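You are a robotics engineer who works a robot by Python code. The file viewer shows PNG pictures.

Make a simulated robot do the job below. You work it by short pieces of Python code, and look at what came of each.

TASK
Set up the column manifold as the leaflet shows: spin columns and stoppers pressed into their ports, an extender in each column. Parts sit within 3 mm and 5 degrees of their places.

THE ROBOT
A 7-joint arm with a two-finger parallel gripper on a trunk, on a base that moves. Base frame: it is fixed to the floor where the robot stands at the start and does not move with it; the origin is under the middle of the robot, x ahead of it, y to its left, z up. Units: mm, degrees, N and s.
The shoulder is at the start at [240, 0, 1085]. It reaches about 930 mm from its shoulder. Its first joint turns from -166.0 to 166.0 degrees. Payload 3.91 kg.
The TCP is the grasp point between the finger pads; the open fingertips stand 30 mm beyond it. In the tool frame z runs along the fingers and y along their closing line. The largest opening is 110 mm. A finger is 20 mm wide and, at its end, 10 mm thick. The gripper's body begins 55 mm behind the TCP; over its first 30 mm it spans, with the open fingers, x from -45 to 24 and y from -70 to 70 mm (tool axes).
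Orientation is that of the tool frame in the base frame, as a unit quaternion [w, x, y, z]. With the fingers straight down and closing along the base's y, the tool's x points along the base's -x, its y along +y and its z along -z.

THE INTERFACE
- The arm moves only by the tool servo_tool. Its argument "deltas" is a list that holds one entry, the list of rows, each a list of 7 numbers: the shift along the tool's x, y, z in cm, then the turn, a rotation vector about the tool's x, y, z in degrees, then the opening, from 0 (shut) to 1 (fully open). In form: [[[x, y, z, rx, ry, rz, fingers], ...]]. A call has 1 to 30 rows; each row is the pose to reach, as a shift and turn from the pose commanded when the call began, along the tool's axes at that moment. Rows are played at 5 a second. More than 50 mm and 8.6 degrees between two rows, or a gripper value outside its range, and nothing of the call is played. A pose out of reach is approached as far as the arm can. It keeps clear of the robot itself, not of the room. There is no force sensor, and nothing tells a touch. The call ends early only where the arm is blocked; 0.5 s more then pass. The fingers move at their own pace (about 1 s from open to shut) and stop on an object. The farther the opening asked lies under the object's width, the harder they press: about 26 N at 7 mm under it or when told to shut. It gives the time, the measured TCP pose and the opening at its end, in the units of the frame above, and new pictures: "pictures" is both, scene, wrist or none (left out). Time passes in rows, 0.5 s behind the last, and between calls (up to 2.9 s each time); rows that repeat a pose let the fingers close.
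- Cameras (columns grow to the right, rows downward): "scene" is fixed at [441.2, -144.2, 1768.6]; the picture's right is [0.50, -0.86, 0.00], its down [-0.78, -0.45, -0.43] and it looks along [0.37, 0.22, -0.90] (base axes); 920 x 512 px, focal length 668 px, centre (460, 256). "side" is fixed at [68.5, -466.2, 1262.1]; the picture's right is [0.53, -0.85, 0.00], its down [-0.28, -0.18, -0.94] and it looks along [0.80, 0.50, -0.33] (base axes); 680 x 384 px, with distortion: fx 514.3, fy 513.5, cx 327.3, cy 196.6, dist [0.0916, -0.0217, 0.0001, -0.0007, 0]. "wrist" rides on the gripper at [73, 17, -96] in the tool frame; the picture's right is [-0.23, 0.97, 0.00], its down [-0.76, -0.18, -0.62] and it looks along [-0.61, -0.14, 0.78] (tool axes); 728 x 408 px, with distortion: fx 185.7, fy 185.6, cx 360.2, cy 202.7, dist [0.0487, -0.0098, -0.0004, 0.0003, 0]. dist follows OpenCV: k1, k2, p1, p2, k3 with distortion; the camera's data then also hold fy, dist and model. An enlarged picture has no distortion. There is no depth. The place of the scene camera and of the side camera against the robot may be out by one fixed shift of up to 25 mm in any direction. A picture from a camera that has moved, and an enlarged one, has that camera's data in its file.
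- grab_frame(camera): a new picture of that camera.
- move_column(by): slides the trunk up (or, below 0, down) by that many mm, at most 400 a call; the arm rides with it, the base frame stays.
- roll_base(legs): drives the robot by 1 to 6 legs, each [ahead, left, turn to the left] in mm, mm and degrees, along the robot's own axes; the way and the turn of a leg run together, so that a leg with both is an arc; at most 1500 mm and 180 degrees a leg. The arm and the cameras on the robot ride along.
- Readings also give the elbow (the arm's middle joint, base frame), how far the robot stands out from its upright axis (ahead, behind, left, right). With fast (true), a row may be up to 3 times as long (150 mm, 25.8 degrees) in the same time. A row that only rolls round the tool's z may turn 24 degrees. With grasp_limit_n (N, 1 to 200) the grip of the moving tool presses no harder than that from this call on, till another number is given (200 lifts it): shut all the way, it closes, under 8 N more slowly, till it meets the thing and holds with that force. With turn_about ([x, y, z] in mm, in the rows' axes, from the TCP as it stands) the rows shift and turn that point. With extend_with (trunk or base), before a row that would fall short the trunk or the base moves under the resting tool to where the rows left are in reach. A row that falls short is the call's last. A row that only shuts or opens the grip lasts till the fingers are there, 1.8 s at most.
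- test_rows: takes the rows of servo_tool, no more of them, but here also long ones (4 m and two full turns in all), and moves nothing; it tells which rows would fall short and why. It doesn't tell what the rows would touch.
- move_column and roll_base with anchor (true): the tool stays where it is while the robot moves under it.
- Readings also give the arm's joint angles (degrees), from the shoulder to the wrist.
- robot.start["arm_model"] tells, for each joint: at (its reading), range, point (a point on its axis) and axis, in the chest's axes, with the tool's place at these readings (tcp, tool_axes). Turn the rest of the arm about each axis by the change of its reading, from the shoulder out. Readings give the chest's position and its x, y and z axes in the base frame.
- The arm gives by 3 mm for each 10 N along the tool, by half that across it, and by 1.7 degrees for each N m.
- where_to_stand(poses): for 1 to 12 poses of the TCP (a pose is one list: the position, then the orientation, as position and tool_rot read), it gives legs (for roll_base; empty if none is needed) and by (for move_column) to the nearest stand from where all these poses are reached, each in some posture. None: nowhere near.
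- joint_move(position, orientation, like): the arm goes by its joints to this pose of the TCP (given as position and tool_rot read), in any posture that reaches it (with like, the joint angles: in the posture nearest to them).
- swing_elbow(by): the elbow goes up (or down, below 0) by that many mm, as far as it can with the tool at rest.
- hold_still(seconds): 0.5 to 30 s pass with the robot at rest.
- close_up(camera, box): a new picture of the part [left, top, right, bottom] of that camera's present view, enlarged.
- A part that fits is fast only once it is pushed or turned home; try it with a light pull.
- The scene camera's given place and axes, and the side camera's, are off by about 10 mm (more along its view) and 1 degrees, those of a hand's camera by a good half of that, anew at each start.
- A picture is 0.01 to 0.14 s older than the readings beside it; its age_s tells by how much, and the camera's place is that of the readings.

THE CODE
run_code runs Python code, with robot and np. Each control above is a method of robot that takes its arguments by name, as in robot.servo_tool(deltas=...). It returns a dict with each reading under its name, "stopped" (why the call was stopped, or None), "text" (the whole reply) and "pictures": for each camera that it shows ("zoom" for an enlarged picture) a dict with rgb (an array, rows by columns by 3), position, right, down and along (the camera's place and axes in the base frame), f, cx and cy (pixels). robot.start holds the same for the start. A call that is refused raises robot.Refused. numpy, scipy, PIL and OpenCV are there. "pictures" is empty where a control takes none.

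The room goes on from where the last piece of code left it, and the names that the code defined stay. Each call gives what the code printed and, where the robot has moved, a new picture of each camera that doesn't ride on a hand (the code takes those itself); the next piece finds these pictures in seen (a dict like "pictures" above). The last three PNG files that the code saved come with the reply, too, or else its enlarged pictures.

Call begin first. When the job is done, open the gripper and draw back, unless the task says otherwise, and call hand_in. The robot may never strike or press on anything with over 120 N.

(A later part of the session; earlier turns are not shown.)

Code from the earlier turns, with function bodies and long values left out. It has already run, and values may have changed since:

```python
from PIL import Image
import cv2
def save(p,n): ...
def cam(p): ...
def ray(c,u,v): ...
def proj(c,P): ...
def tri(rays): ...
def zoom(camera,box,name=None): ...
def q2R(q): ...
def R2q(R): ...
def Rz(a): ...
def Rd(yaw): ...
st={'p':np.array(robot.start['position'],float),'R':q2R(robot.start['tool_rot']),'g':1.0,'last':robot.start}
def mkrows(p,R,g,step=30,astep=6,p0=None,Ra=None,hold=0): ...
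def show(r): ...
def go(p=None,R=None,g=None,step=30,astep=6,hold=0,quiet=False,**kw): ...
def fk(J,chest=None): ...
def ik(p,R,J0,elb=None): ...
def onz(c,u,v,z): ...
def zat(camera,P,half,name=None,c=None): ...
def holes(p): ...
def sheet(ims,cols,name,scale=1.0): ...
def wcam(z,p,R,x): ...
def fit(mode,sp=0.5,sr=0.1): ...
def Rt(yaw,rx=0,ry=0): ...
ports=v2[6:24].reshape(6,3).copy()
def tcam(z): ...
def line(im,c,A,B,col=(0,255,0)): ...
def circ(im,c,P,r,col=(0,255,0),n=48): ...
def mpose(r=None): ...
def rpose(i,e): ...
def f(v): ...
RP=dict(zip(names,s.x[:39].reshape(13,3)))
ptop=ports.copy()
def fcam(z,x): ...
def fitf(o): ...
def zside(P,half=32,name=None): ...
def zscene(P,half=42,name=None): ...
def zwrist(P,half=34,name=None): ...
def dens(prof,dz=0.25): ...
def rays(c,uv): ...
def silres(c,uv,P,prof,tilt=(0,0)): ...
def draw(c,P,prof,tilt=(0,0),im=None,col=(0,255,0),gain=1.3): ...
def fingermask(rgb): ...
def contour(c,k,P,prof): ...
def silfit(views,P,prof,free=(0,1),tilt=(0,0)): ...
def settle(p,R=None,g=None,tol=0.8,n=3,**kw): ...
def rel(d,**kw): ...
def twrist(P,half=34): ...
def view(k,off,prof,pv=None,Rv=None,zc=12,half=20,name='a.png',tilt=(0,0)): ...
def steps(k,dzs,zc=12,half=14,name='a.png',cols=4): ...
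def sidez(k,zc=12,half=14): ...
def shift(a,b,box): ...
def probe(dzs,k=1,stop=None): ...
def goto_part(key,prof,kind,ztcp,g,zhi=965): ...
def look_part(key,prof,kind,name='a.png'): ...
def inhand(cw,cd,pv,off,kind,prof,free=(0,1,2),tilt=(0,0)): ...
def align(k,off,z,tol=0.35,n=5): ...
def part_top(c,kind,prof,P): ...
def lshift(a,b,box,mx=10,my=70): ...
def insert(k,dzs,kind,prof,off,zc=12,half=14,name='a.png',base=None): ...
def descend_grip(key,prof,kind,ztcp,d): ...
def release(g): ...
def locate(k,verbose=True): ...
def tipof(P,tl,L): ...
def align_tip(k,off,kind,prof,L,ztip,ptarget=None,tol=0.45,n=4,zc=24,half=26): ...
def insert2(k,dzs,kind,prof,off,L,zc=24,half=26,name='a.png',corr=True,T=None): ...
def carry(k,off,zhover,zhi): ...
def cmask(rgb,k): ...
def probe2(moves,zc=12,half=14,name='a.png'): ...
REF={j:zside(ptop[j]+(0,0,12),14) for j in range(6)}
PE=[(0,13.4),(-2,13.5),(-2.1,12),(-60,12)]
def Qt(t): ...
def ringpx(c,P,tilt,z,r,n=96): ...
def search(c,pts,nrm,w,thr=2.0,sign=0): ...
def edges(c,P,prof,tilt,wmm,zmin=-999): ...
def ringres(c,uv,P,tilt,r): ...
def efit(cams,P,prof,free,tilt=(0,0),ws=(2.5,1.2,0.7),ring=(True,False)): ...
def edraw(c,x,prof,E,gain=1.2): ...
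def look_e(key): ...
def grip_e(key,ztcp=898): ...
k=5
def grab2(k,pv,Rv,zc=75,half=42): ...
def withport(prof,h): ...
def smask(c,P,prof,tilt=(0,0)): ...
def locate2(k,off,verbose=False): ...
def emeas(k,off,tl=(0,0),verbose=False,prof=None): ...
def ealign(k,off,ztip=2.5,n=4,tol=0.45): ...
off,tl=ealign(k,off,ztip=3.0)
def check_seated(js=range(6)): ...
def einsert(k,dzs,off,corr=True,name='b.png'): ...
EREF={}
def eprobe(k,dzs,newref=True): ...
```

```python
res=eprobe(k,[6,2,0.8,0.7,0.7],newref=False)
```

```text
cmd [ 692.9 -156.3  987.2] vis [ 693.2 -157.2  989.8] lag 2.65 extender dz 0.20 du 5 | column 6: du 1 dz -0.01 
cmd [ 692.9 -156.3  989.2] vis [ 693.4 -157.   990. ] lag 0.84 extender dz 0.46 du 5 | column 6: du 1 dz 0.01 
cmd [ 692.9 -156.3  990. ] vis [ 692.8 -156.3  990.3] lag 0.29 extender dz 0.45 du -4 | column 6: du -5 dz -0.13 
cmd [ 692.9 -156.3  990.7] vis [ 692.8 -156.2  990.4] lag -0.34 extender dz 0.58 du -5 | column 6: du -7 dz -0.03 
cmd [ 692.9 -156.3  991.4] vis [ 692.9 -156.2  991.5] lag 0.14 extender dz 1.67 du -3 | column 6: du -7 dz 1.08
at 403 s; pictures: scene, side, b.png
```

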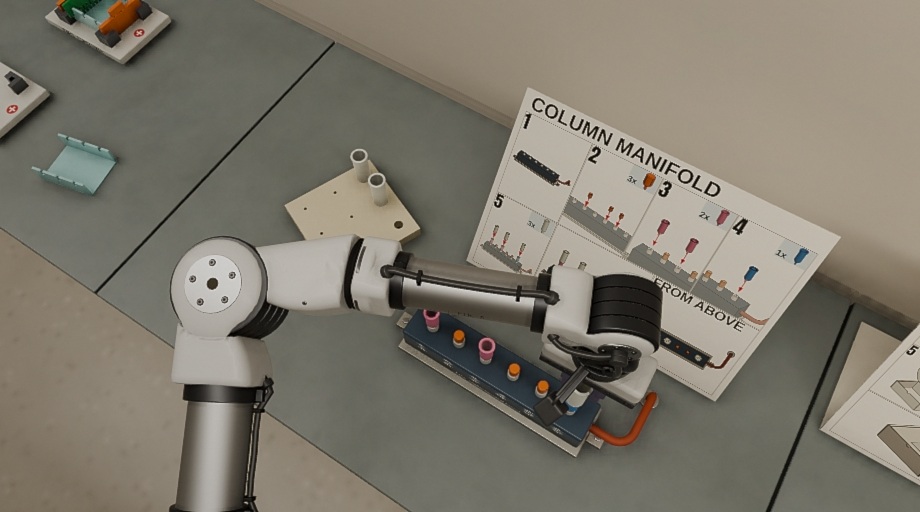

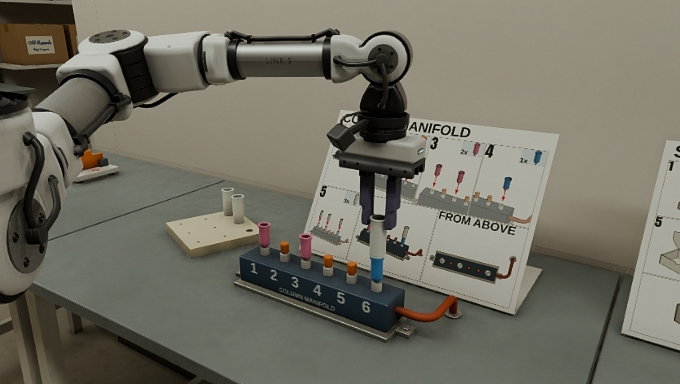

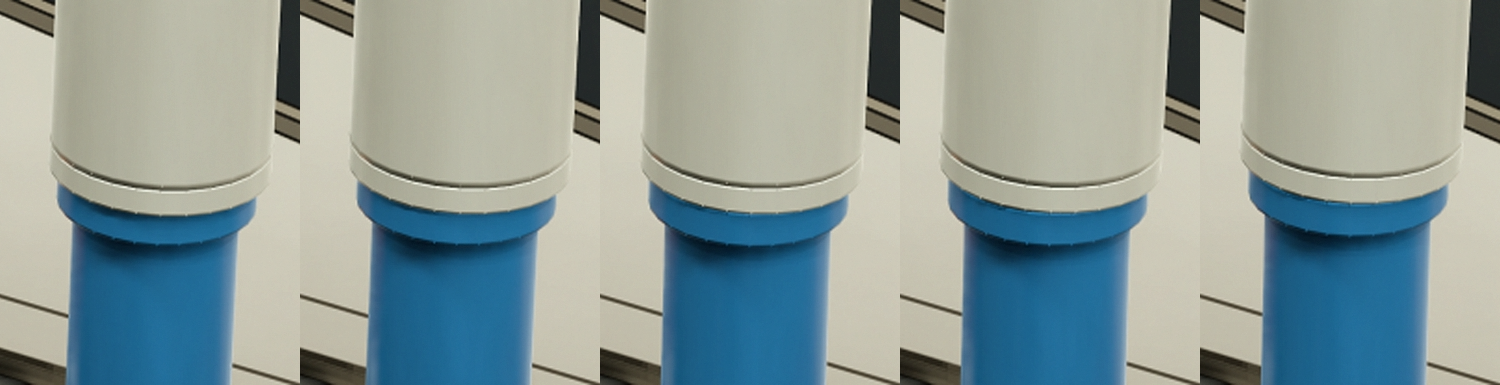

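```python
def both(k):
    T=ptop[k]+(0,0,42.6)
    c=zside(ptop[k]+(0,0,12),14);u,v=proj(c,ptop[k]+(0,0,7)).astype(int);kz=(proj(c,ptop[k]+(0,0,9))-proj(c,ptop[k]+(0,0,10)))[1]
    a=lshift(REF[k],c,(u-52,v-30,u+52,v+22),16,85)
    ref=EREF[k];c2=zside(T+(0,0,5),14);u,v=proj(ref,T+(0,0,0.5)).astype(int);b=lshift(ref,c2,(u-75,v-25,u+75,v+34),16,85)
    return a[0],-a[1]/kz,b[0],-b[1]/kz
def bprobe(k,moves,name='b.png'):
    ims=[];out=[]
    for m in moves:
        r=rel(m if np.ndim(m) else (0,0,m),step=1.5,hold=2,quiet=True);pv,_=locate2(k,off);q=both(k);out.append(q)
        print('cmd',st['p'].round(1),'vis',pv.round(1),'lag %.2f'%(pv[2]-st['p'][2]),'| column du %d dz %.2f | extender du %d dz %.2f'%q,r['stopped'] or '')
        c=zside(ptop[k]+(0,0,26),22);ims.append(np.clip(c['rgb'][:,250:470]*1.3,0,255).astype(np.uint8))
    sheet(ims,7,name);return out
o=bprobe(k,[(0.3,-0.6,1.5),2,2,1])
```

```text
cmd [ 693.2 -156.9  992.9] vis [ 692.7 -157.3  992.6] lag -0.28 | column du 2 dz 2.13 | extender du 7 dz 2.78 
cmd [ 693.2 -156.9  994.9] vis [ 692.7 -157.3  994.6] lag -0.30 | column du 1 dz 4.29 | extender du 9 dz 4.97 
cmd [ 693.2 -156.9  996.9] vis [ 693.5 -157.   997. ] lag 0.07 | column du 4 dz 6.79 | extender du 8 dz 7.57 
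cmd [ 693.2 -156.9  997.9] vis [ 693.4 -157.   996.9] lag -0.96 | column du 4 dz 6.69 | extender du 8 dz 7.49
at 407 s; pictures: scene, side, b.png
```

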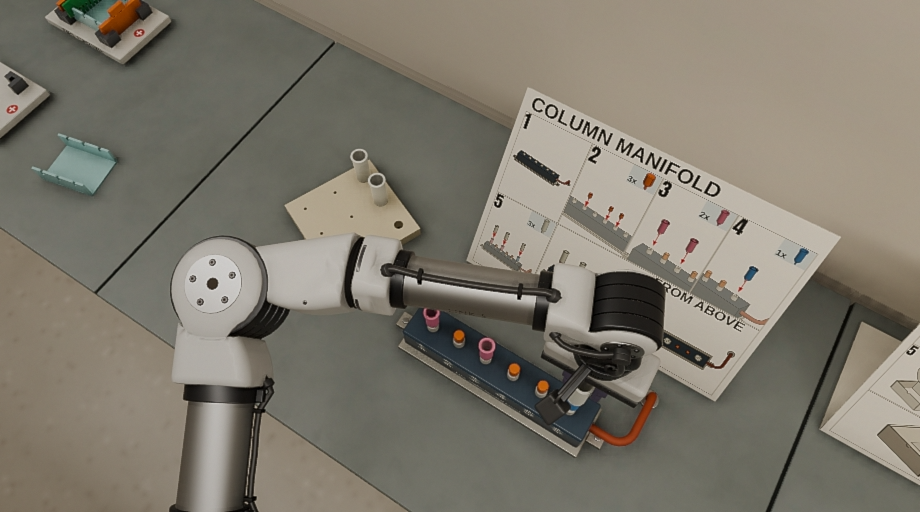

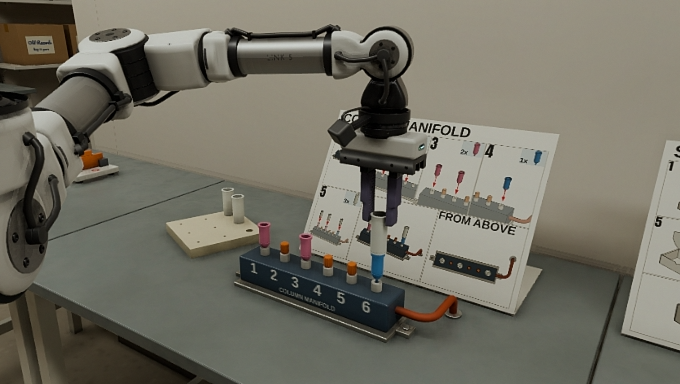

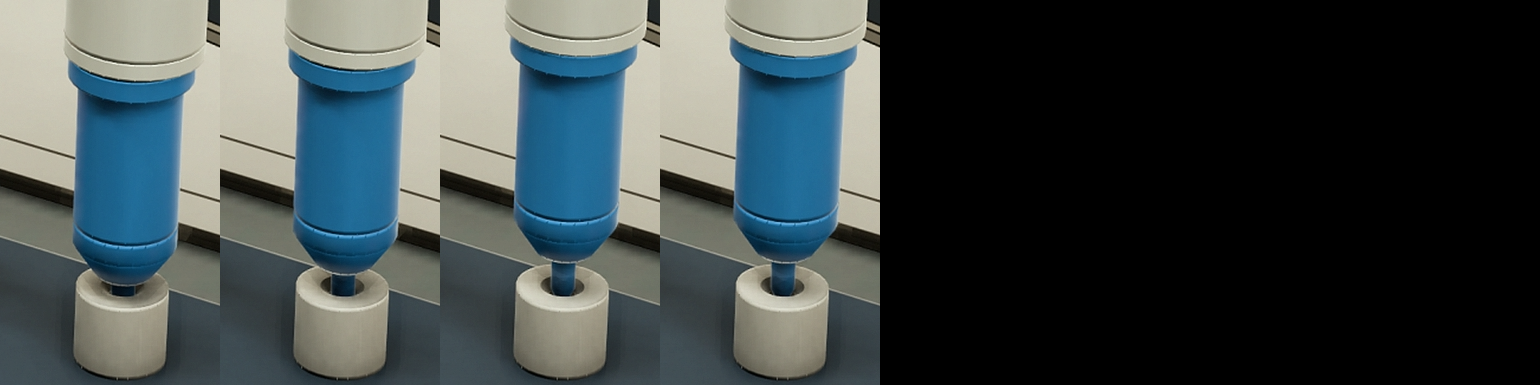

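```python
o=bprobe(k,[-3,-2.5,-1.5,-1,-1,-1.5,-1.5])
```

```text
cmd [ 693.2 -156.9  994.9] vis [ 693.3 -157.   994.8] lag -0.09 | column du 3 dz 4.52 | extender du 7 dz 5.25 
cmd [ 693.2 -156.9  992.4] vis [ 693.9 -157.1  991.7] lag -0.74 | column du 4 dz 1.65 | extender du 11 dz 2.24 
cmd [ 693.2 -156.9  990.9] vis [ 693.8 -157.2  990.4] lag -0.46 | column du 4 dz 0.50 | extender du 9 dz 1.08 
cmd [ 693.2 -156.9  989.9] vis [ 693.8 -157.3  989.6] lag -0.34 | column du 2 dz -0.26 | extender du 9 dz 0.09 
cmd [ 693.2 -156.9  988.9] vis [ 693.7 -157.3  989.9] lag 0.96 | column du 0 dz 0.01 | extender du 8 dz 0.41 
cmd [ 693.2 -156.9  987.4] vis [ 693.7 -157.3  989.9] lag 2.47 | column du 1 dz -0.00 | extender du 8 dz 0.37 
cmd [ 693.2 -156.9  985.9] vis [ 693.7 -157.3  989.8] lag 3.91 | column du 1 dz -0.01 | extender du 7 dz 0.32
at 412 s; pictures: scene, side, b.png
```

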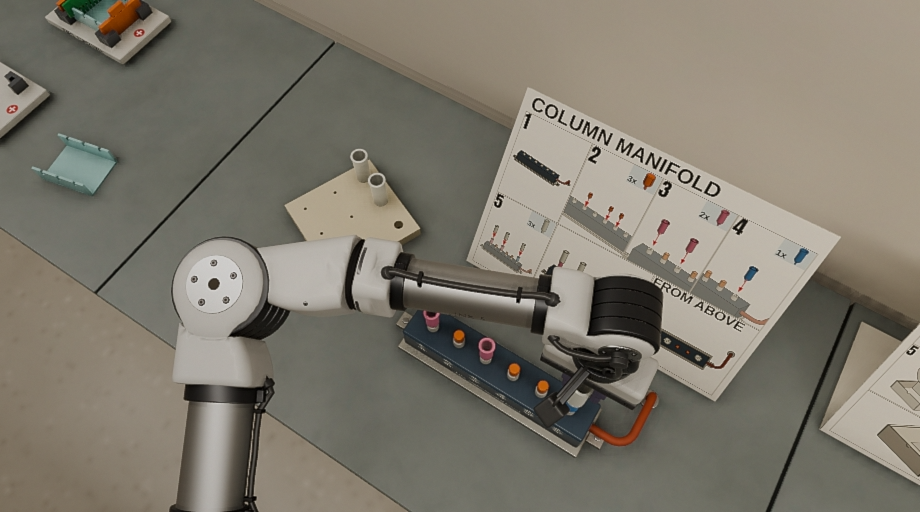

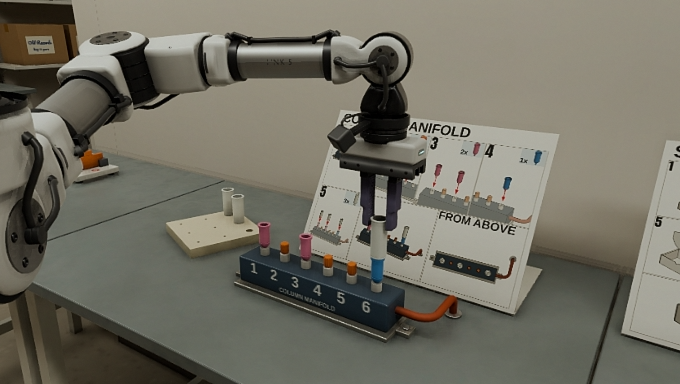

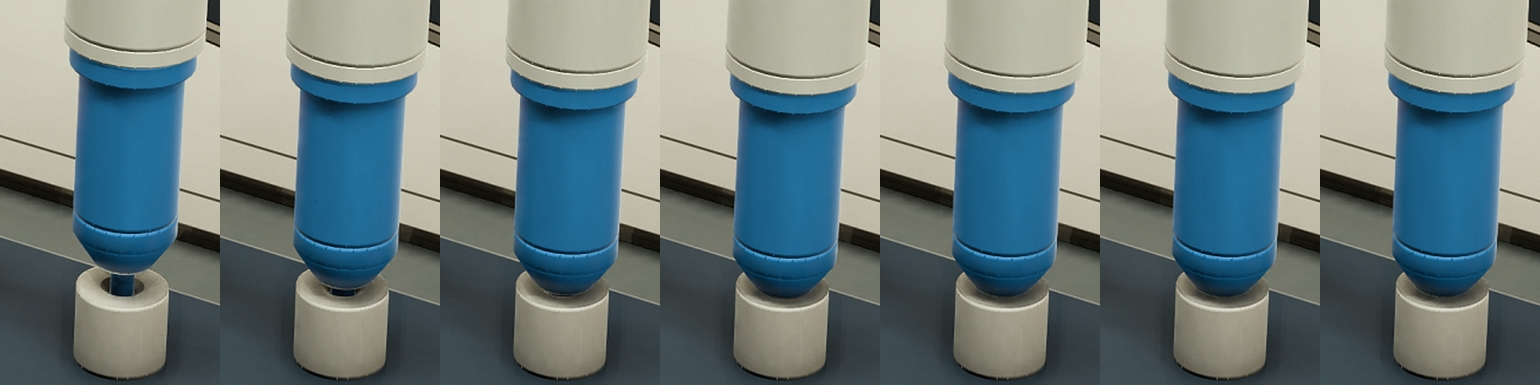

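```python
o=bprobe(k,[1.8])
go(g=0.42,hold=4)
print('opened: column du %d dz %.2f | extender du %d dz %.2f'%both(k))
rel((0,0,30),step=8,hold=1,quiet=True)
print('clear: column du %d dz %.2f | extender du %d dz %.2f'%both(k))
def efree(k,name='a.png'):
    T=ptop[k]+(0,0,42.6);cd=zside(ptop[k]+(0,0,50),46);cs=zscene(T+(0,0,30),42)
    x,e,E=efit([cd,cs],T+(0,0,60.6),PE,(0,1,2,3,4),ws=(1.5,1.0,0.7),ring=(False,True));print('extender top',(x[:3]-T).round(2),'tilt',x[3:].round(1),'res',round(e,2))
    sheet([edraw(cd,x,PE,E[0][:1]),edraw(cs,x,PE,E[1])],2,name)
go((st['p'][0],st['p'][1],1045),quiet=True)
P=RP['e2'];go((740,120,1045),quiet=True);go((P[0],P[1],1000),quiet=True)
efree(k);print(check_seated())
c=zside(ptop[k]+(0,0,26),22,'b.png')
```

```text
cmd [ 693.2 -156.9  987.7] vis [ 693.6 -157.3  989.8] lag 2.13 | column du 0 dz -0.00 | extender du 9 dz 0.29 
t 414.6 pos [691.2, -157.4, 987.5] cmd [ 693.2 -156.9  987.7] rot err [ 0.   -0.11 -0.11] open 45.9 stop None elbow [543.7, 171.2, 1170.6] J [-35.4, 104.6, 83.8, 105.5, -105.5, -91.8, -71.0] chest [140.8, 0.7, 1077.2]
opened: column du 0 dz -0.00 | extender du 5 dz 0.26
clear: column du 0 dz -0.00 | extender du 5 dz 0.26
extender top [ 0.15  0.16 60.71] tilt [-0.1 -0. ] res 0.06
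1: du 0 dz -0.00 | 2: du 0 dz 0.01 | 3: du 0 dz -0.00 | 4: du 0 dz -0.01 | 5: du 0 dz -0.01 | 6: du 0 dz -0.00
at 421 s; pictures: scene, side, a.png, b.png
```

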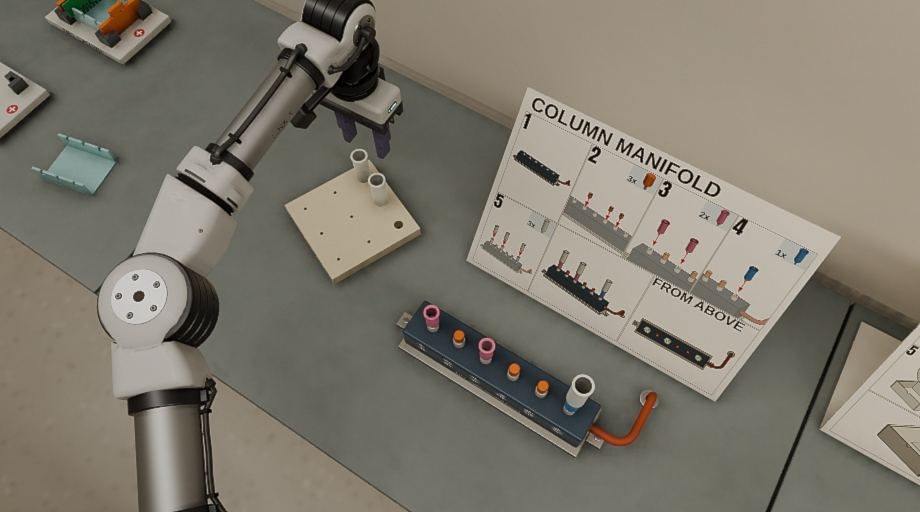

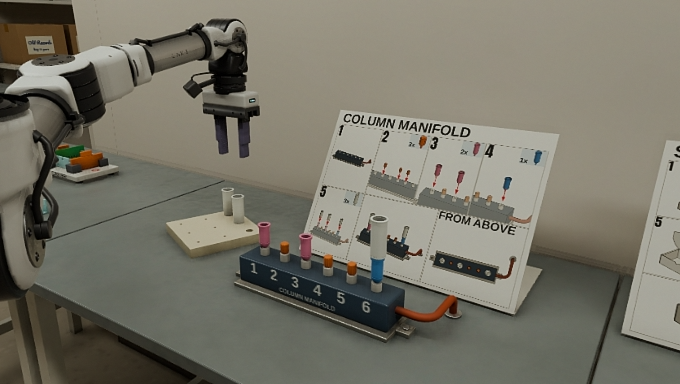

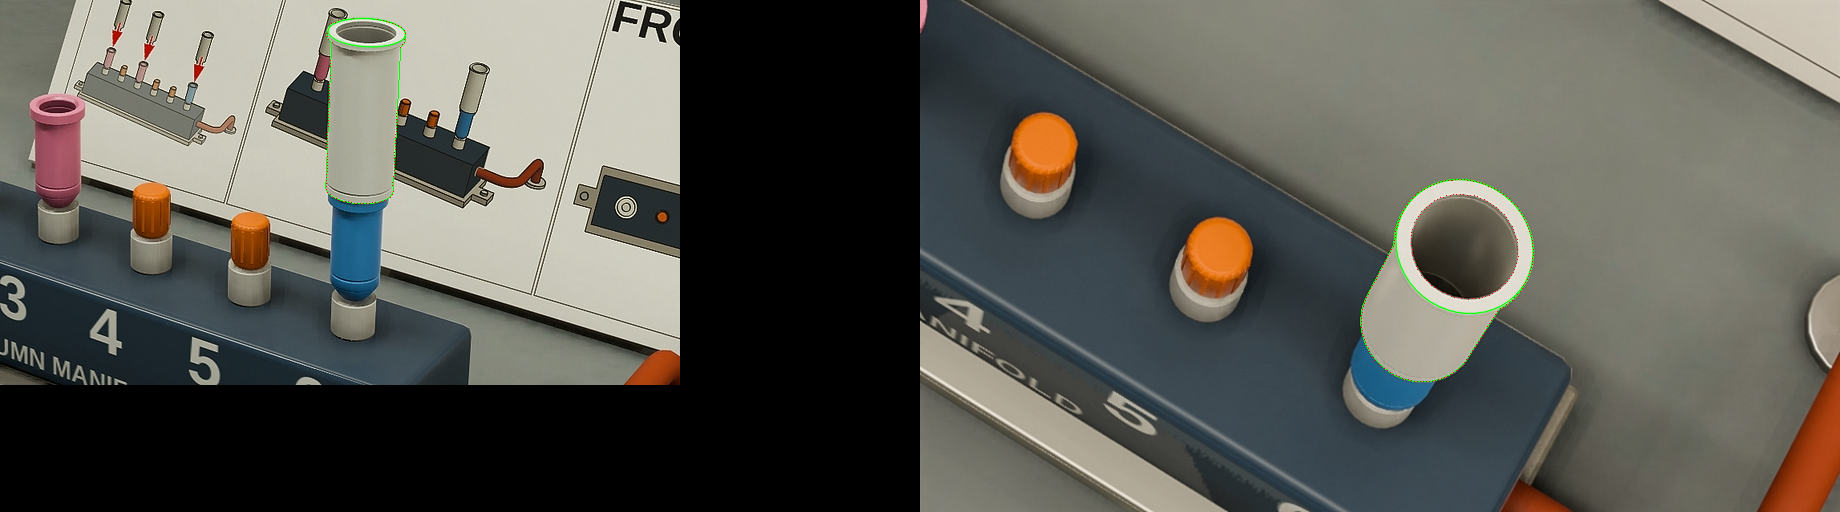

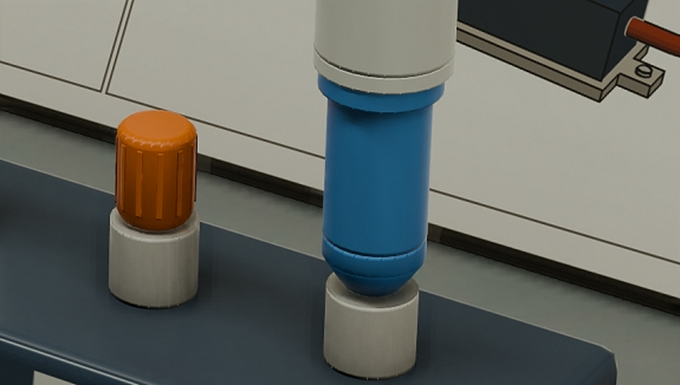

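```python
import glob,os
fs=sorted(glob.glob('*_zoom.png'),key=lambda s:int(s.split('_')[0]));print(len(fs),fs[-3:])
T=ptop[5]+(0,0,42.6);ref=EREF[5];u,v=proj(ref,T+(0,0,0.5)).astype(int);print(u,v)
now=zside(T+(0,0,5),14)
def sub(a,b,box,mx=18,my=75):
    x0,y0,x1,y1=box;A=a.astype(np.float32);B=b.astype(np.float32);X0,Y0=max(0,x0-mx),max(0,y0-my)
    m=cv2.matchTemplate(B[Y0:y1+my,X0:x1+mx],A[y0:y1,x0:x1],cv2.TM_CCOEFF_NORMED);j,i=np.unravel_index(m.argmax(),m.shape)
    q=lambda l,c,r:0.5*(l-r)/(l-2*c+r)
    dy=q(m[j-1,i],m[j,i],m[j+1,i]) if 0<j<m.shape[0]-1 else 0;dx=q(m[j,i-1],m[j,i],m[j,i+1]) if 0<i<m.shape[1]-1 else 0
    return np.array([i+X0-x0+dx,j+Y0+dy-y0])
bE=(u-118,v-30,u+118,v+36);bC=(u-105,v+57,u+105,v+95)
rows=[]
for f_ in fs[-700:]:
    im=np.array(Image.open(f_).convert('RGB'))
    if im.shape!=ref['rgb'].shape: continue
    if np.corrcoef(im[230:,:200].ravel(),ref['rgb'][230:,:200].ravel())[0,1]<0.98: continue
    e=sub(now['rgb'],im,bE);c=sub(now['rgb'],im,bC);rows.append((f_,im));print(f_,'ext',e.round(1),'col',c.round(1),'rel',(e-c).round(1))
im=now['rgb'].copy();cv2.rectangle(im,(int(bE[0]),int(bE[1])),(int(bE[2]),int(bE[3])),(0,255,0));cv2.rectangle(im,(int(bC[0]),int(bC[1])),(int(bC[2]),int(bC[3])),(255,0,0));Image.fromarray(im).save('a.png')
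```

```text
0 []
399 166
at 421 s; pictures: a.png
```

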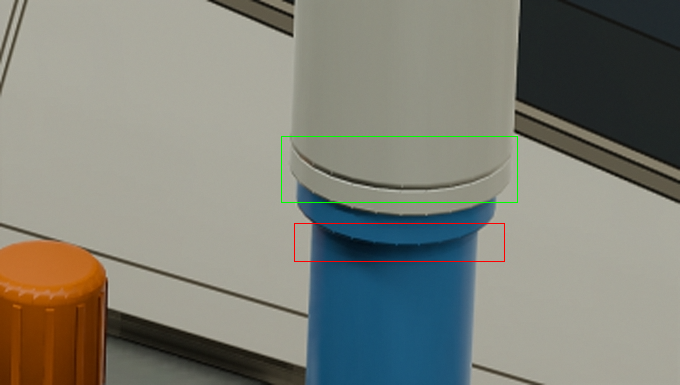

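```python
P=RP['e2']
settle((P[0],P[1],928),step=20,n=1)
d=grip_e('e2')
assert abs(d[1])<0.9 and abs(d[0])<2.5
def carry_e(k,off):
    go(g=0.0,hold=4)
    rel((0,0,20),step=4,quiet=True)
    go((st['p'][0],st['p'][1],1040),step=20,quiet=True)
    go((740,140,1040),step=25,quiet=True)
    go((ports[k][0]-off[0],ports[k][1],1040),step=25,quiet=True)
    go((ports[k][0]-off[0],ports[k][1],1018),step=8,hold=3)
k=2;off=np.array([d[0],0,-17.3])
carry_e(k,off)
off,tl=ealign(k,off,ztip=3.0,n=3)
```

```text
t 423.0 pos [855.8, 259.7, 928.0] cmd [856.8 259.5 928.7] rot err [ 0.   -0.11  0.  ] open 45.9 stop None elbow [493.4, 253.3, 1103.0] J [-50.6, 95.4, 88.6, 55.3, -93.6, -94.0, -4.7] chest [139.5, 0.5, 1070.5]
part minus tcp [  0.71  -0.4  -47.  ] fit 0.06
t 424.7 pos [855.5, 259.9, 899.3] cmd [857.2 259.2 898. ] rot err [ 0.   -0.11  0.  ] open 45.9 stop None elbow [490.4, 255.5, 1084.7] J [-50.9, 92.8, 89.1, 55.9, -91.8, -92.0, -5.0] chest [139.5, 0.5, 1070.5]
part minus tcp [  1.07  -0.8  -18.3 ] fit 0.11
part minus tcp [ -1.02  -0.25 -16.1 ] fit 0.05
t 427.2 pos [858.2, 259.2, 897.2] cmd [857.7 258.6 898. ] rot err [ 0.   -0.11  0.  ] open 25.9 stop None elbow [496.6, 255.2, 1088.4] J [-50.6, 92.7, 89.2, 55.5, -91.7, -92.0, -4.9] chest [139.5, 0.5, 1070.5]
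t 435.4 pos [698.2, -23.7, 1017.3] cmd [ 698.   -24.7 1018. ] rot err [ 0.    0.   -0.11] open 25.9 stop None elbow [473.6, 254.7, 1176.4] J [-53.4, 106.0, 78.6, 107.4, -108.8, -95.7, -56.5] chest [139.6, -1.2, 1069.9]
landmarks {1: 82, 2: 50, 3: 49, 4: 49, 5: 50} corr [-1.15 -0.21  0.79  0.07 -0.   -0.08] res 0.07
in hand [ -0.97  -0.04 -16.02] tilt [0.1 0.5] res 0.04 tip err [ 1.57 -0.81 -9.37] cmd [ 698.   -24.7 1018. ] vis [ 697.   -23.9 1018.1]
in hand [ -1.65   0.13 -15.15] tilt [0.  0.3] res 0.11 tip err [ 1.74  0.47 -2.04] cmd [ 699.4  -25.4 1009.6] vis [ 697.3  -25.3 1009.9]
in hand [ -1.81   0.19 -14.97] tilt [-0.   0.1] res 0.09 tip err [-0.03 -0.54 -1.2 ] cmd [ 700.6  -25.1 1008.2] vis [ 699.   -24.3 1008.9]
in hand [ -1.46   0.08 -15.39] tilt [-0.   0.3] res 0.09 tip err [-0.58  0.32 -0.81] cmd [ 700.6  -25.4 1007.5] vis [ 699.4  -25.1 1008.9]
at 439 s; pictures: scene, side, c.png, a.png, b.png
```

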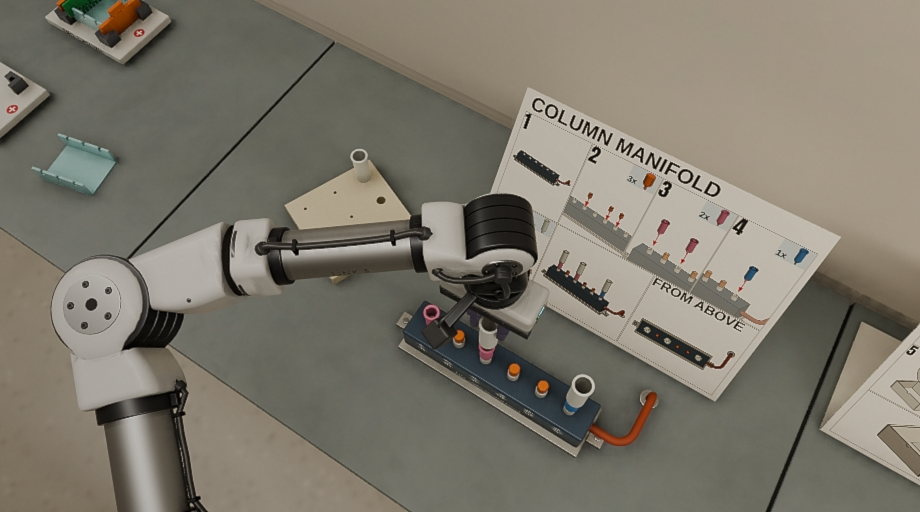

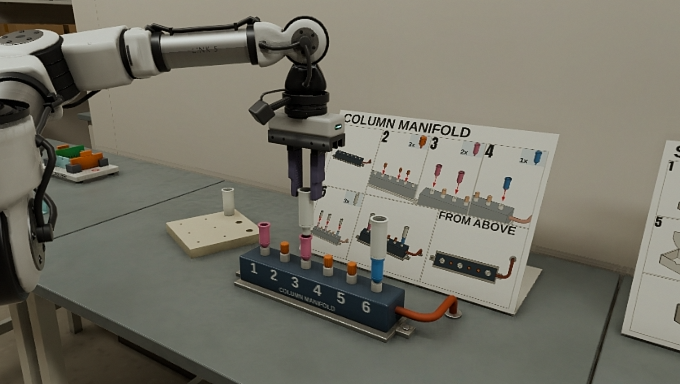

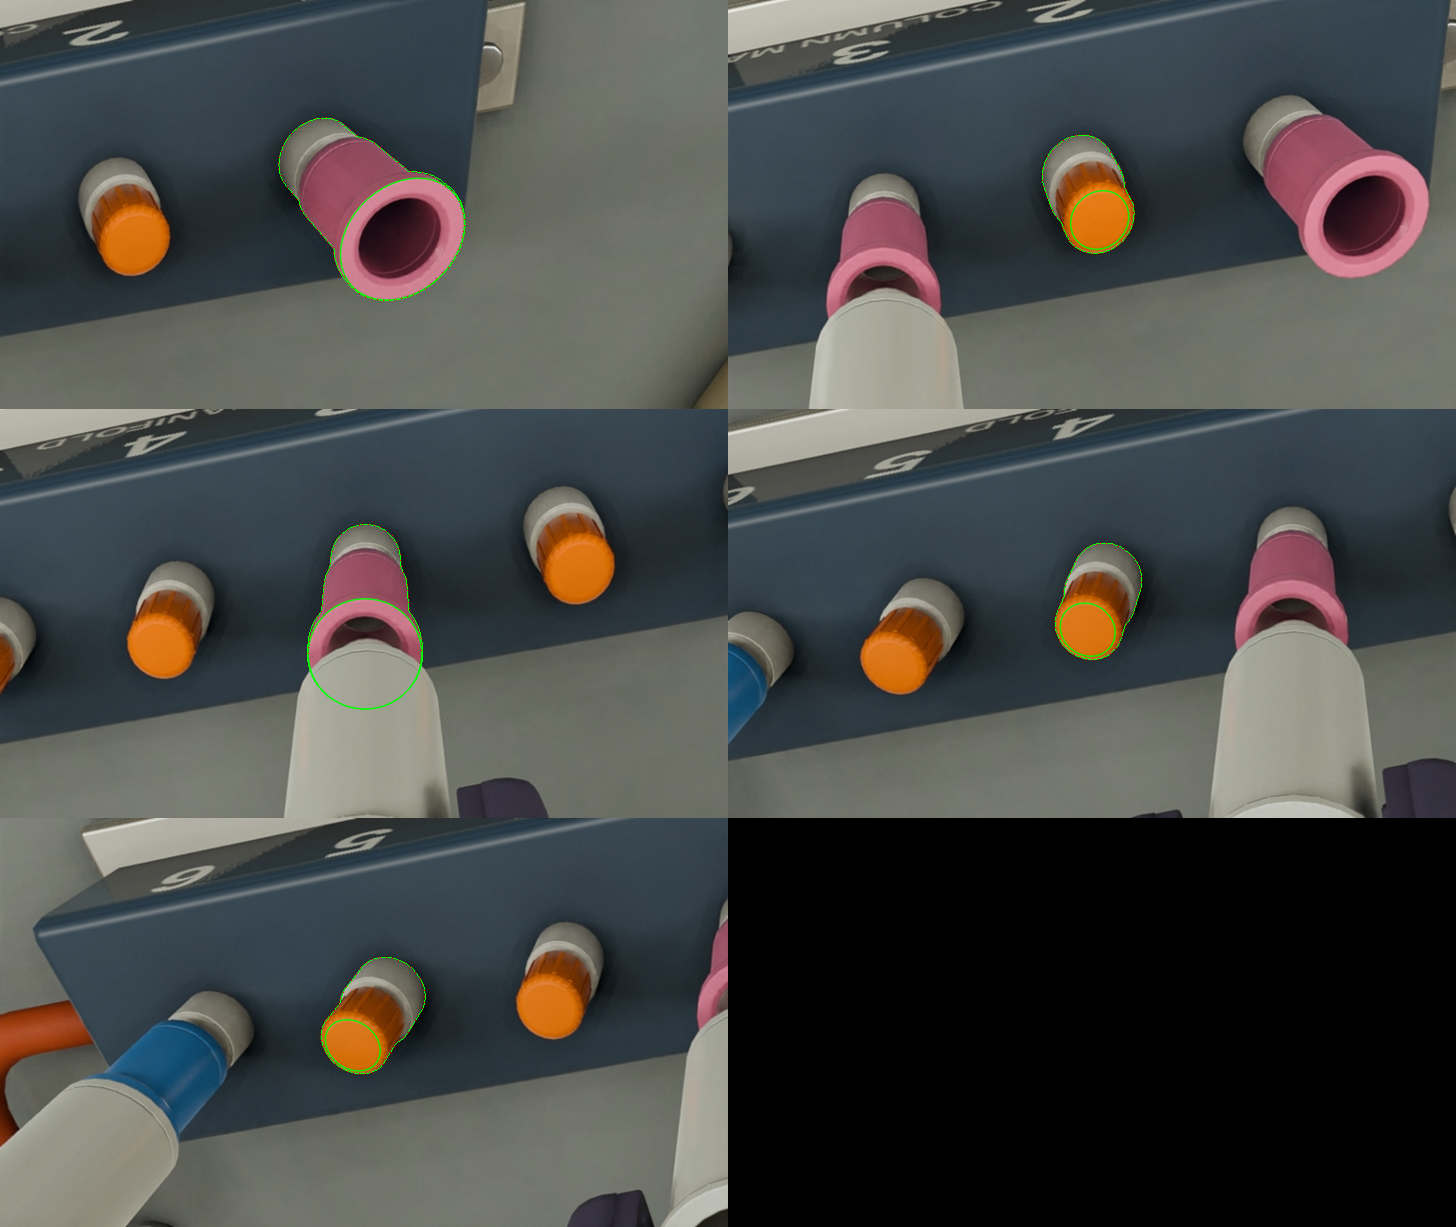

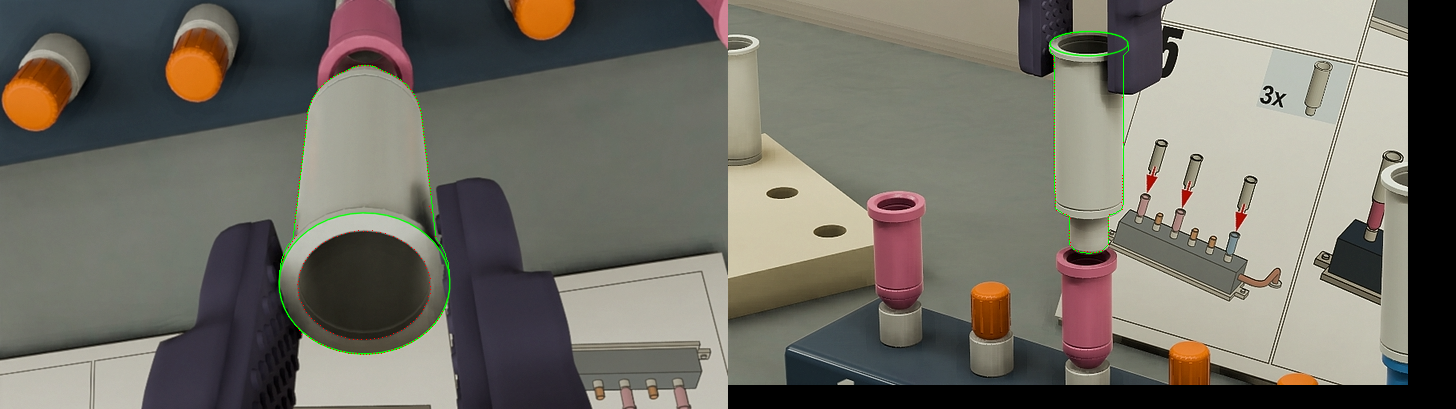

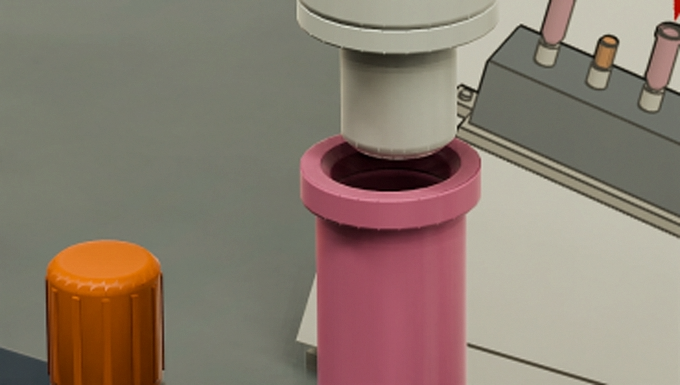

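```python
rel((-0.5,0.4,0),quiet=True)
o=einsert(k,[-2,-2,-2,-3,-3,-3,-2.5],off)
```

```text
cmd [ 700.1  -25.  1005.5] vis [ 699.6  -25.1 1006.7] lag 1.26 | top [ 0.92 -0.27 77.88] tilt [-0.   0.2] res 0.10 3: du 0 dz -0.00 25.9 
cmd [ 699.8  -25.  1003.5] vis [ 699.4  -25.1 1004.4] lag 0.89 | top [ 1.37 -0.47 74.71] tilt [0.1 0.5] res 0.05 3: du 0 dz 0.01 25.9 
cmd [ 699.5  -24.8 1001.5] vis [ 699.2  -24.9 1001.3] lag -0.16 | top [ 1.12 -0.21 71.7 ] tilt [0.1 0.6] res 0.05 3: du 0 dz 0.00 25.9 
cmd [699.3 -24.7 998.5] vis [698.2 -25.3 998.2] lag -0.24 | top [ 0.14 -0.63 68.57] tilt [0.1 0.6] res 0.06 3: du 0 dz -0.01 25.9 
cmd [699.3 -24.5 995.5] vis [698.4 -23.9 995.9] lag 0.42 | top [ 0.3   0.68 66.24] tilt [0.  0.5] res 0.05 3: du 0 dz 0.01 25.9 
cmd [699.3 -24.7 992.5] vis [698.1 -25.2 992.6] lag 0.18 | top [ 0.06 -0.58 63.02] tilt [0.1 0.5] res 0.06 3: du 0 dz -0.01 25.9 
cmd [699.3 -24.5 990. ] vis [698.4 -23.9 990.2] lag 0.20 | top [ 0.14  0.77 60.76] tilt [0.  0.4] res 0.07 3: du 0 dz 0.00 25.9
at 446 s; pictures: scene, side, a.png, b.png
```

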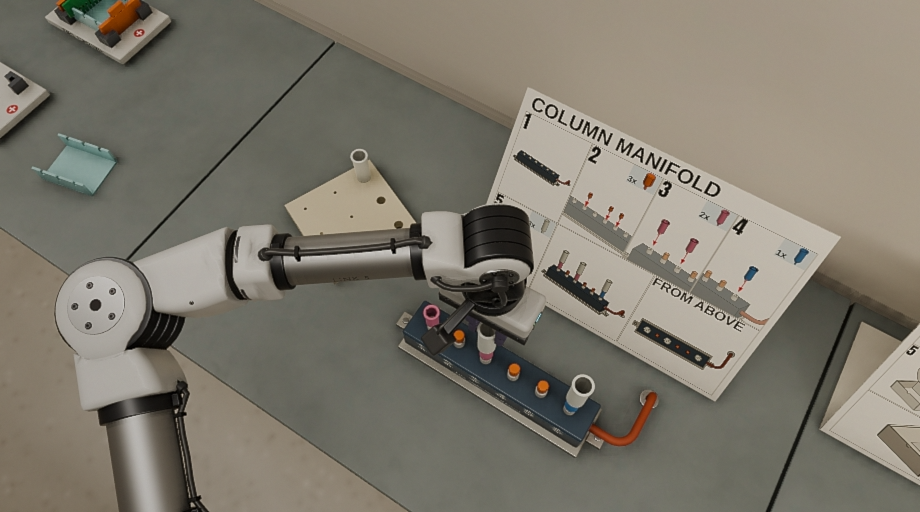

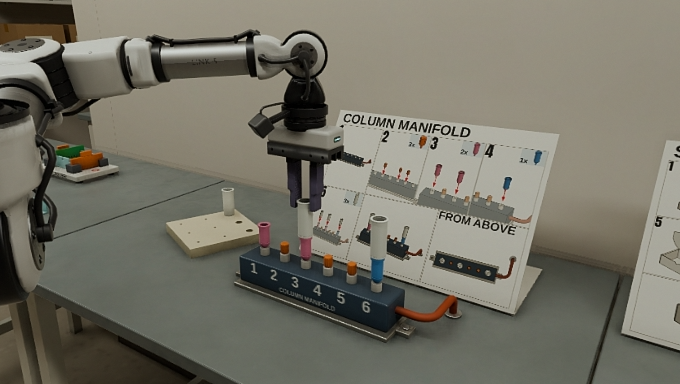

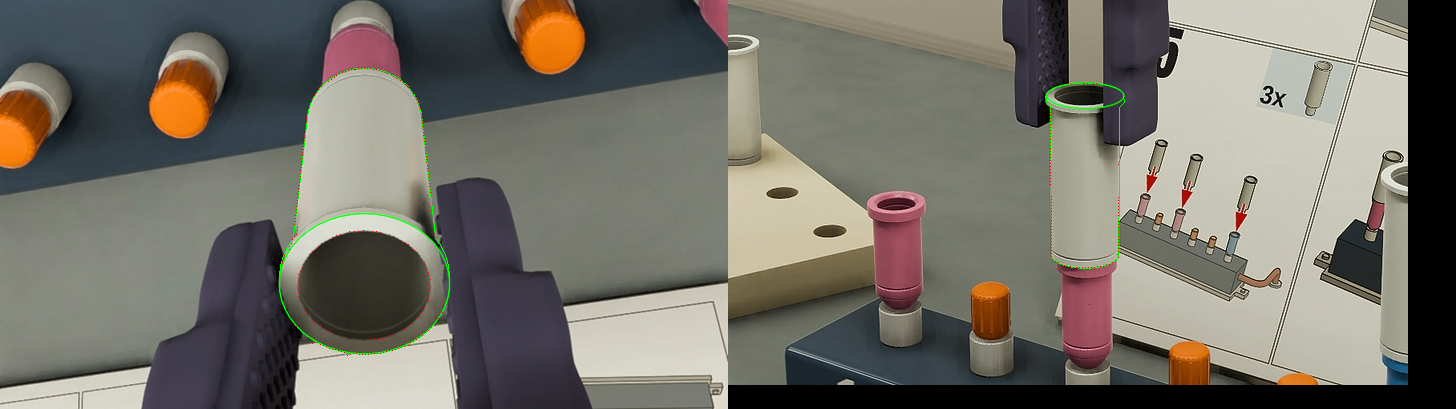

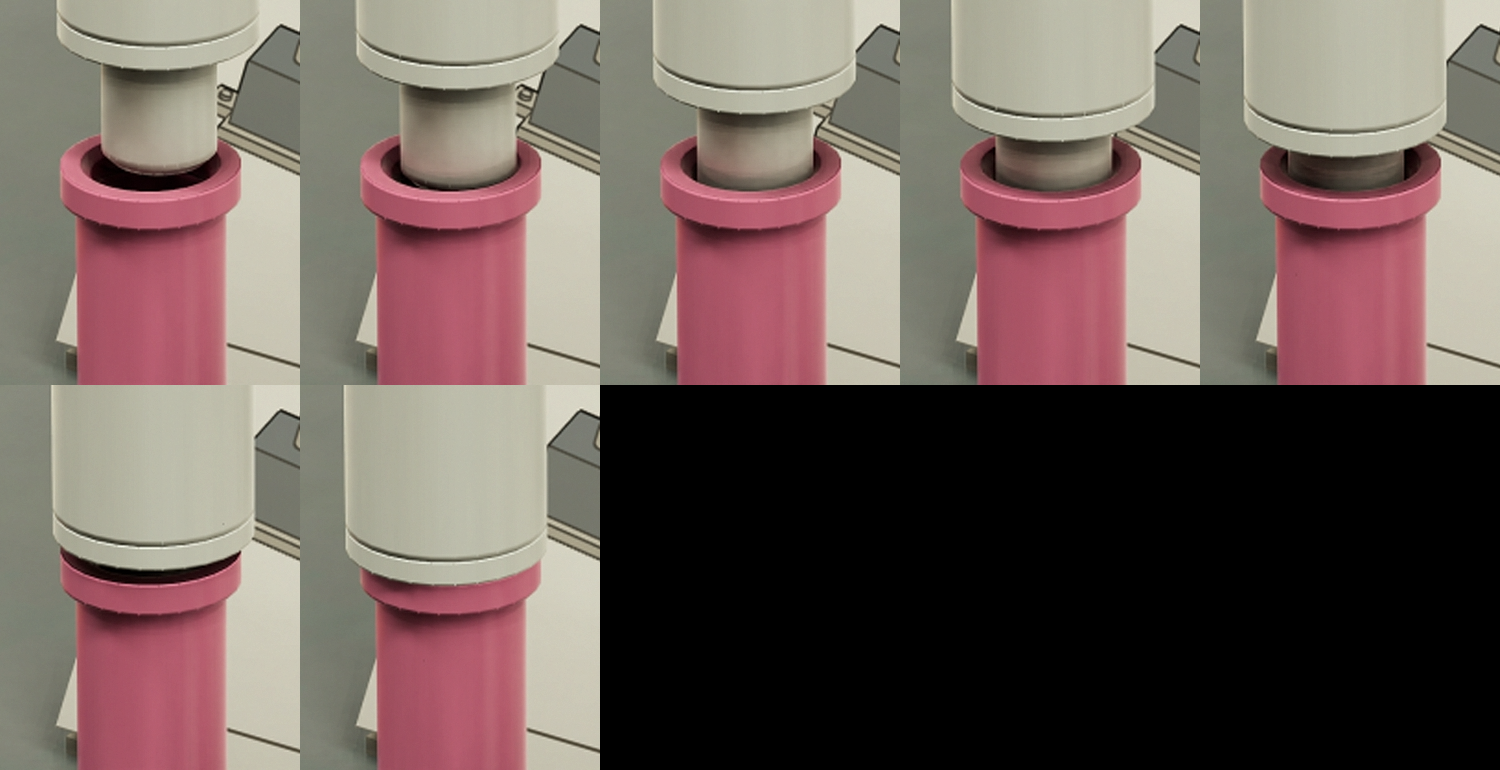

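```python
T=ptop[k]+(0,0,42.6);EREF[k]=zside(T+(0,0,5),14)
go(g=0.42,hold=4)
print('opened: column du %d dz %.2f | extender du %d dz %.2f'%both(k))
rel((0,0,40),step=8,hold=1,quiet=True);go((730,100,1045),hold=1,quiet=True)
efree(5);efree(k);print(check_seated())
loose=zside(T+(0,0,5),14);looseS=zscene(T+(0,0,30),42);EREF[k]=loose
sheet([loose['rgb'],zside(ptop[5]+(0,0,47.6),14)['rgb']],2,'b.png')
```

```text
t 447.4 pos [698.4, -23.4, 989.2] cmd [699.3 -24.5 990. ] rot err [ 0.    0.   -0.11] open 46.0 stop None elbow [477.7, 257.3, 1162.6] J [-53.3, 103.7, 80.9, 108.9, -105.9, -94.0, -57.0] chest [139.6, -1.2, 1069.9]
opened: column du 0 dz -0.00 | extender du 1 dz -0.24
extender top [ 0.15  0.15 60.71] tilt [-0.1 -0. ] res 0.06
extender top [-0.    0.66 60.7 ] tilt [-0.1  0. ] res 0.07
1: du 0 dz -0.00 | 2: du 0 dz -0.03 | 3: du 0 dz -0.00 | 4: du 0 dz 0.00 | 5: du 0 dz -0.01 | 6: du 0 dz -0.00
at 450 s; pictures: scene, side, a.png, b.png
```

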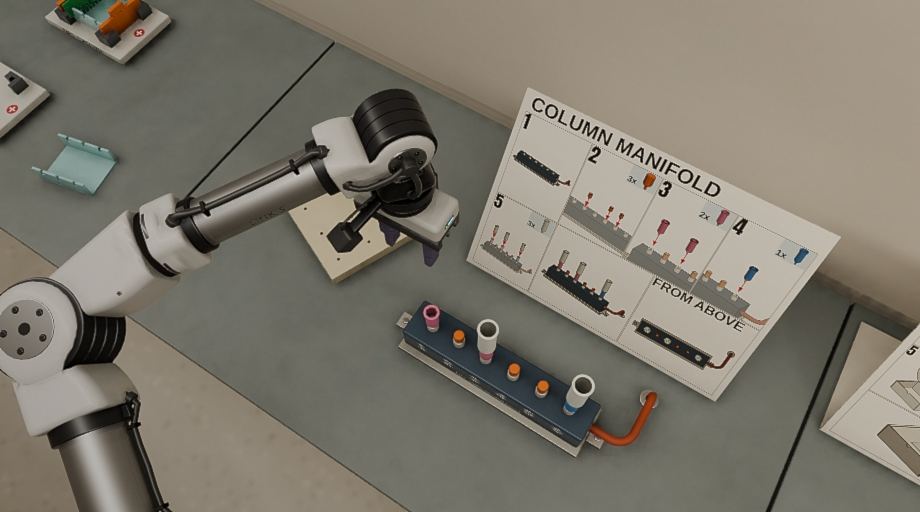

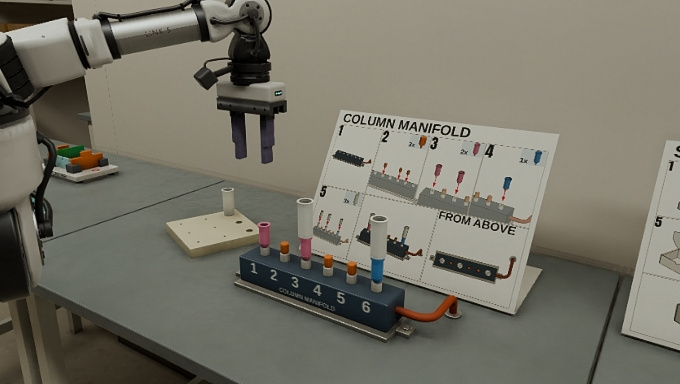

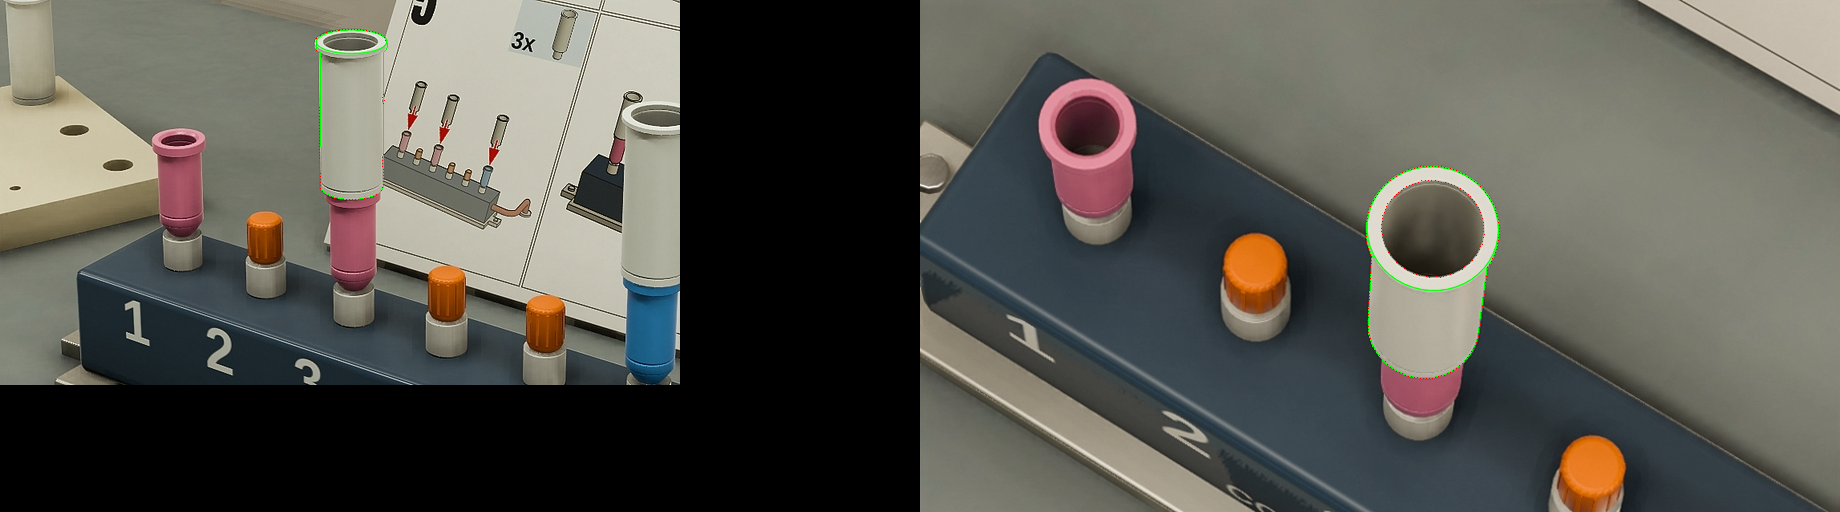

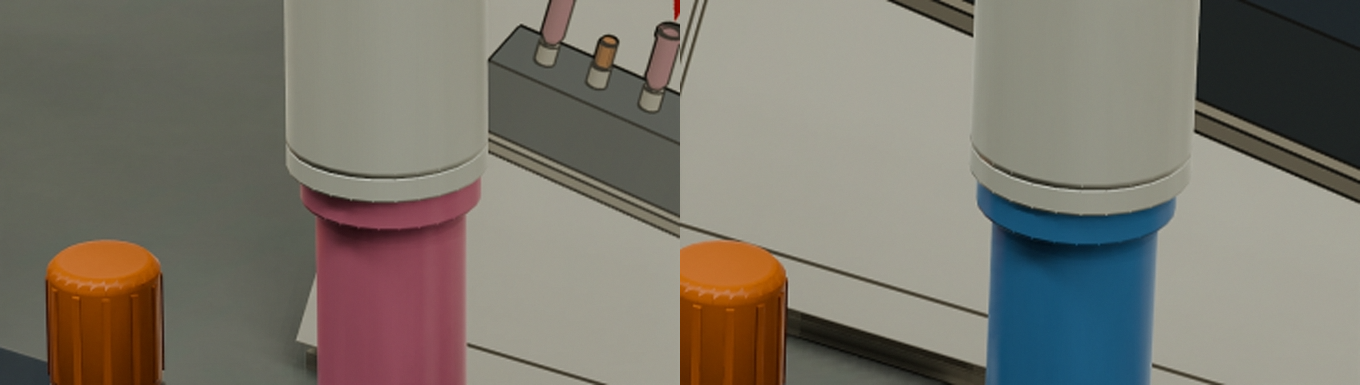

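```python
def top_press(k,dzs):
    global off
    T=ptop[k]+(0,0,42.6)
    go((T[0],T[1],1045),g=0.13,quiet=True)
    go((T[0],T[1],1010),step=8,hold=3)
    ims=[]
    for dz in dzs:
        r=rel((0,0,dz),step=1.5,hold=2,quiet=True);q=both(k)
        print('cmd',st['p'].round(1),'read',r['position'],'| column du %d dz %.2f | extender du %d dz %.2f'%q,r['stopped'] or '')
        c=zside(T+(0,0,35),30);ims.append(np.clip(c['rgb'][:,260:460]*1.3,0,255).astype(np.uint8))
    sheet(ims,8,'b.png')
top_press(k,[-3,-2,-1.5,-1.5,-1.5,-1.5])
```

```text
t 453.4 pos [696.0, -24.7, 1010.4] cmd [ 697.   -24.7 1010. ] rot err [ 0.    0.11 -0.23] open 13.7 stop None elbow [470.6, 257.2, 1172.4] J [-53.5, 105.1, 79.1, 108.2, -107.9, -95.3, -56.8] chest [140.0, -0.6, 1070.6]
cmd [ 697.   -24.7 1007. ] read [695.3, -23.7, 1007.0] | column du 0 dz -0.00 | extender du 0 dz -0.00 
cmd [ 697.   -24.7 1005. ] read [695.2, -24.9, 1006.3] | column du 0 dz -0.00 | extender du 0 dz 0.00 
cmd [ 697.   -24.7 1003.5] read [696.5, -24.9, 1005.8] | column du 0 dz -0.00 | extender du 0 dz 0.00 
cmd [ 697.   -24.7 1002. ] read [697.0, -25.3, 1003.2] | column du 0 dz -0.00 | extender du 0 dz 0.00 
cmd [ 697.   -24.7 1000.5] read [697.2, -25.0, 1002.0] | column du 0 dz -0.01 | extender du 0 dz -0.02 
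cmd [697.  -24.7 999. ] read [697.1, -25.0, 1002.0] | column du 0 dz -0.02 | extender du -1 dz -0.04
at 458 s; pictures: scene, side, b.png
```

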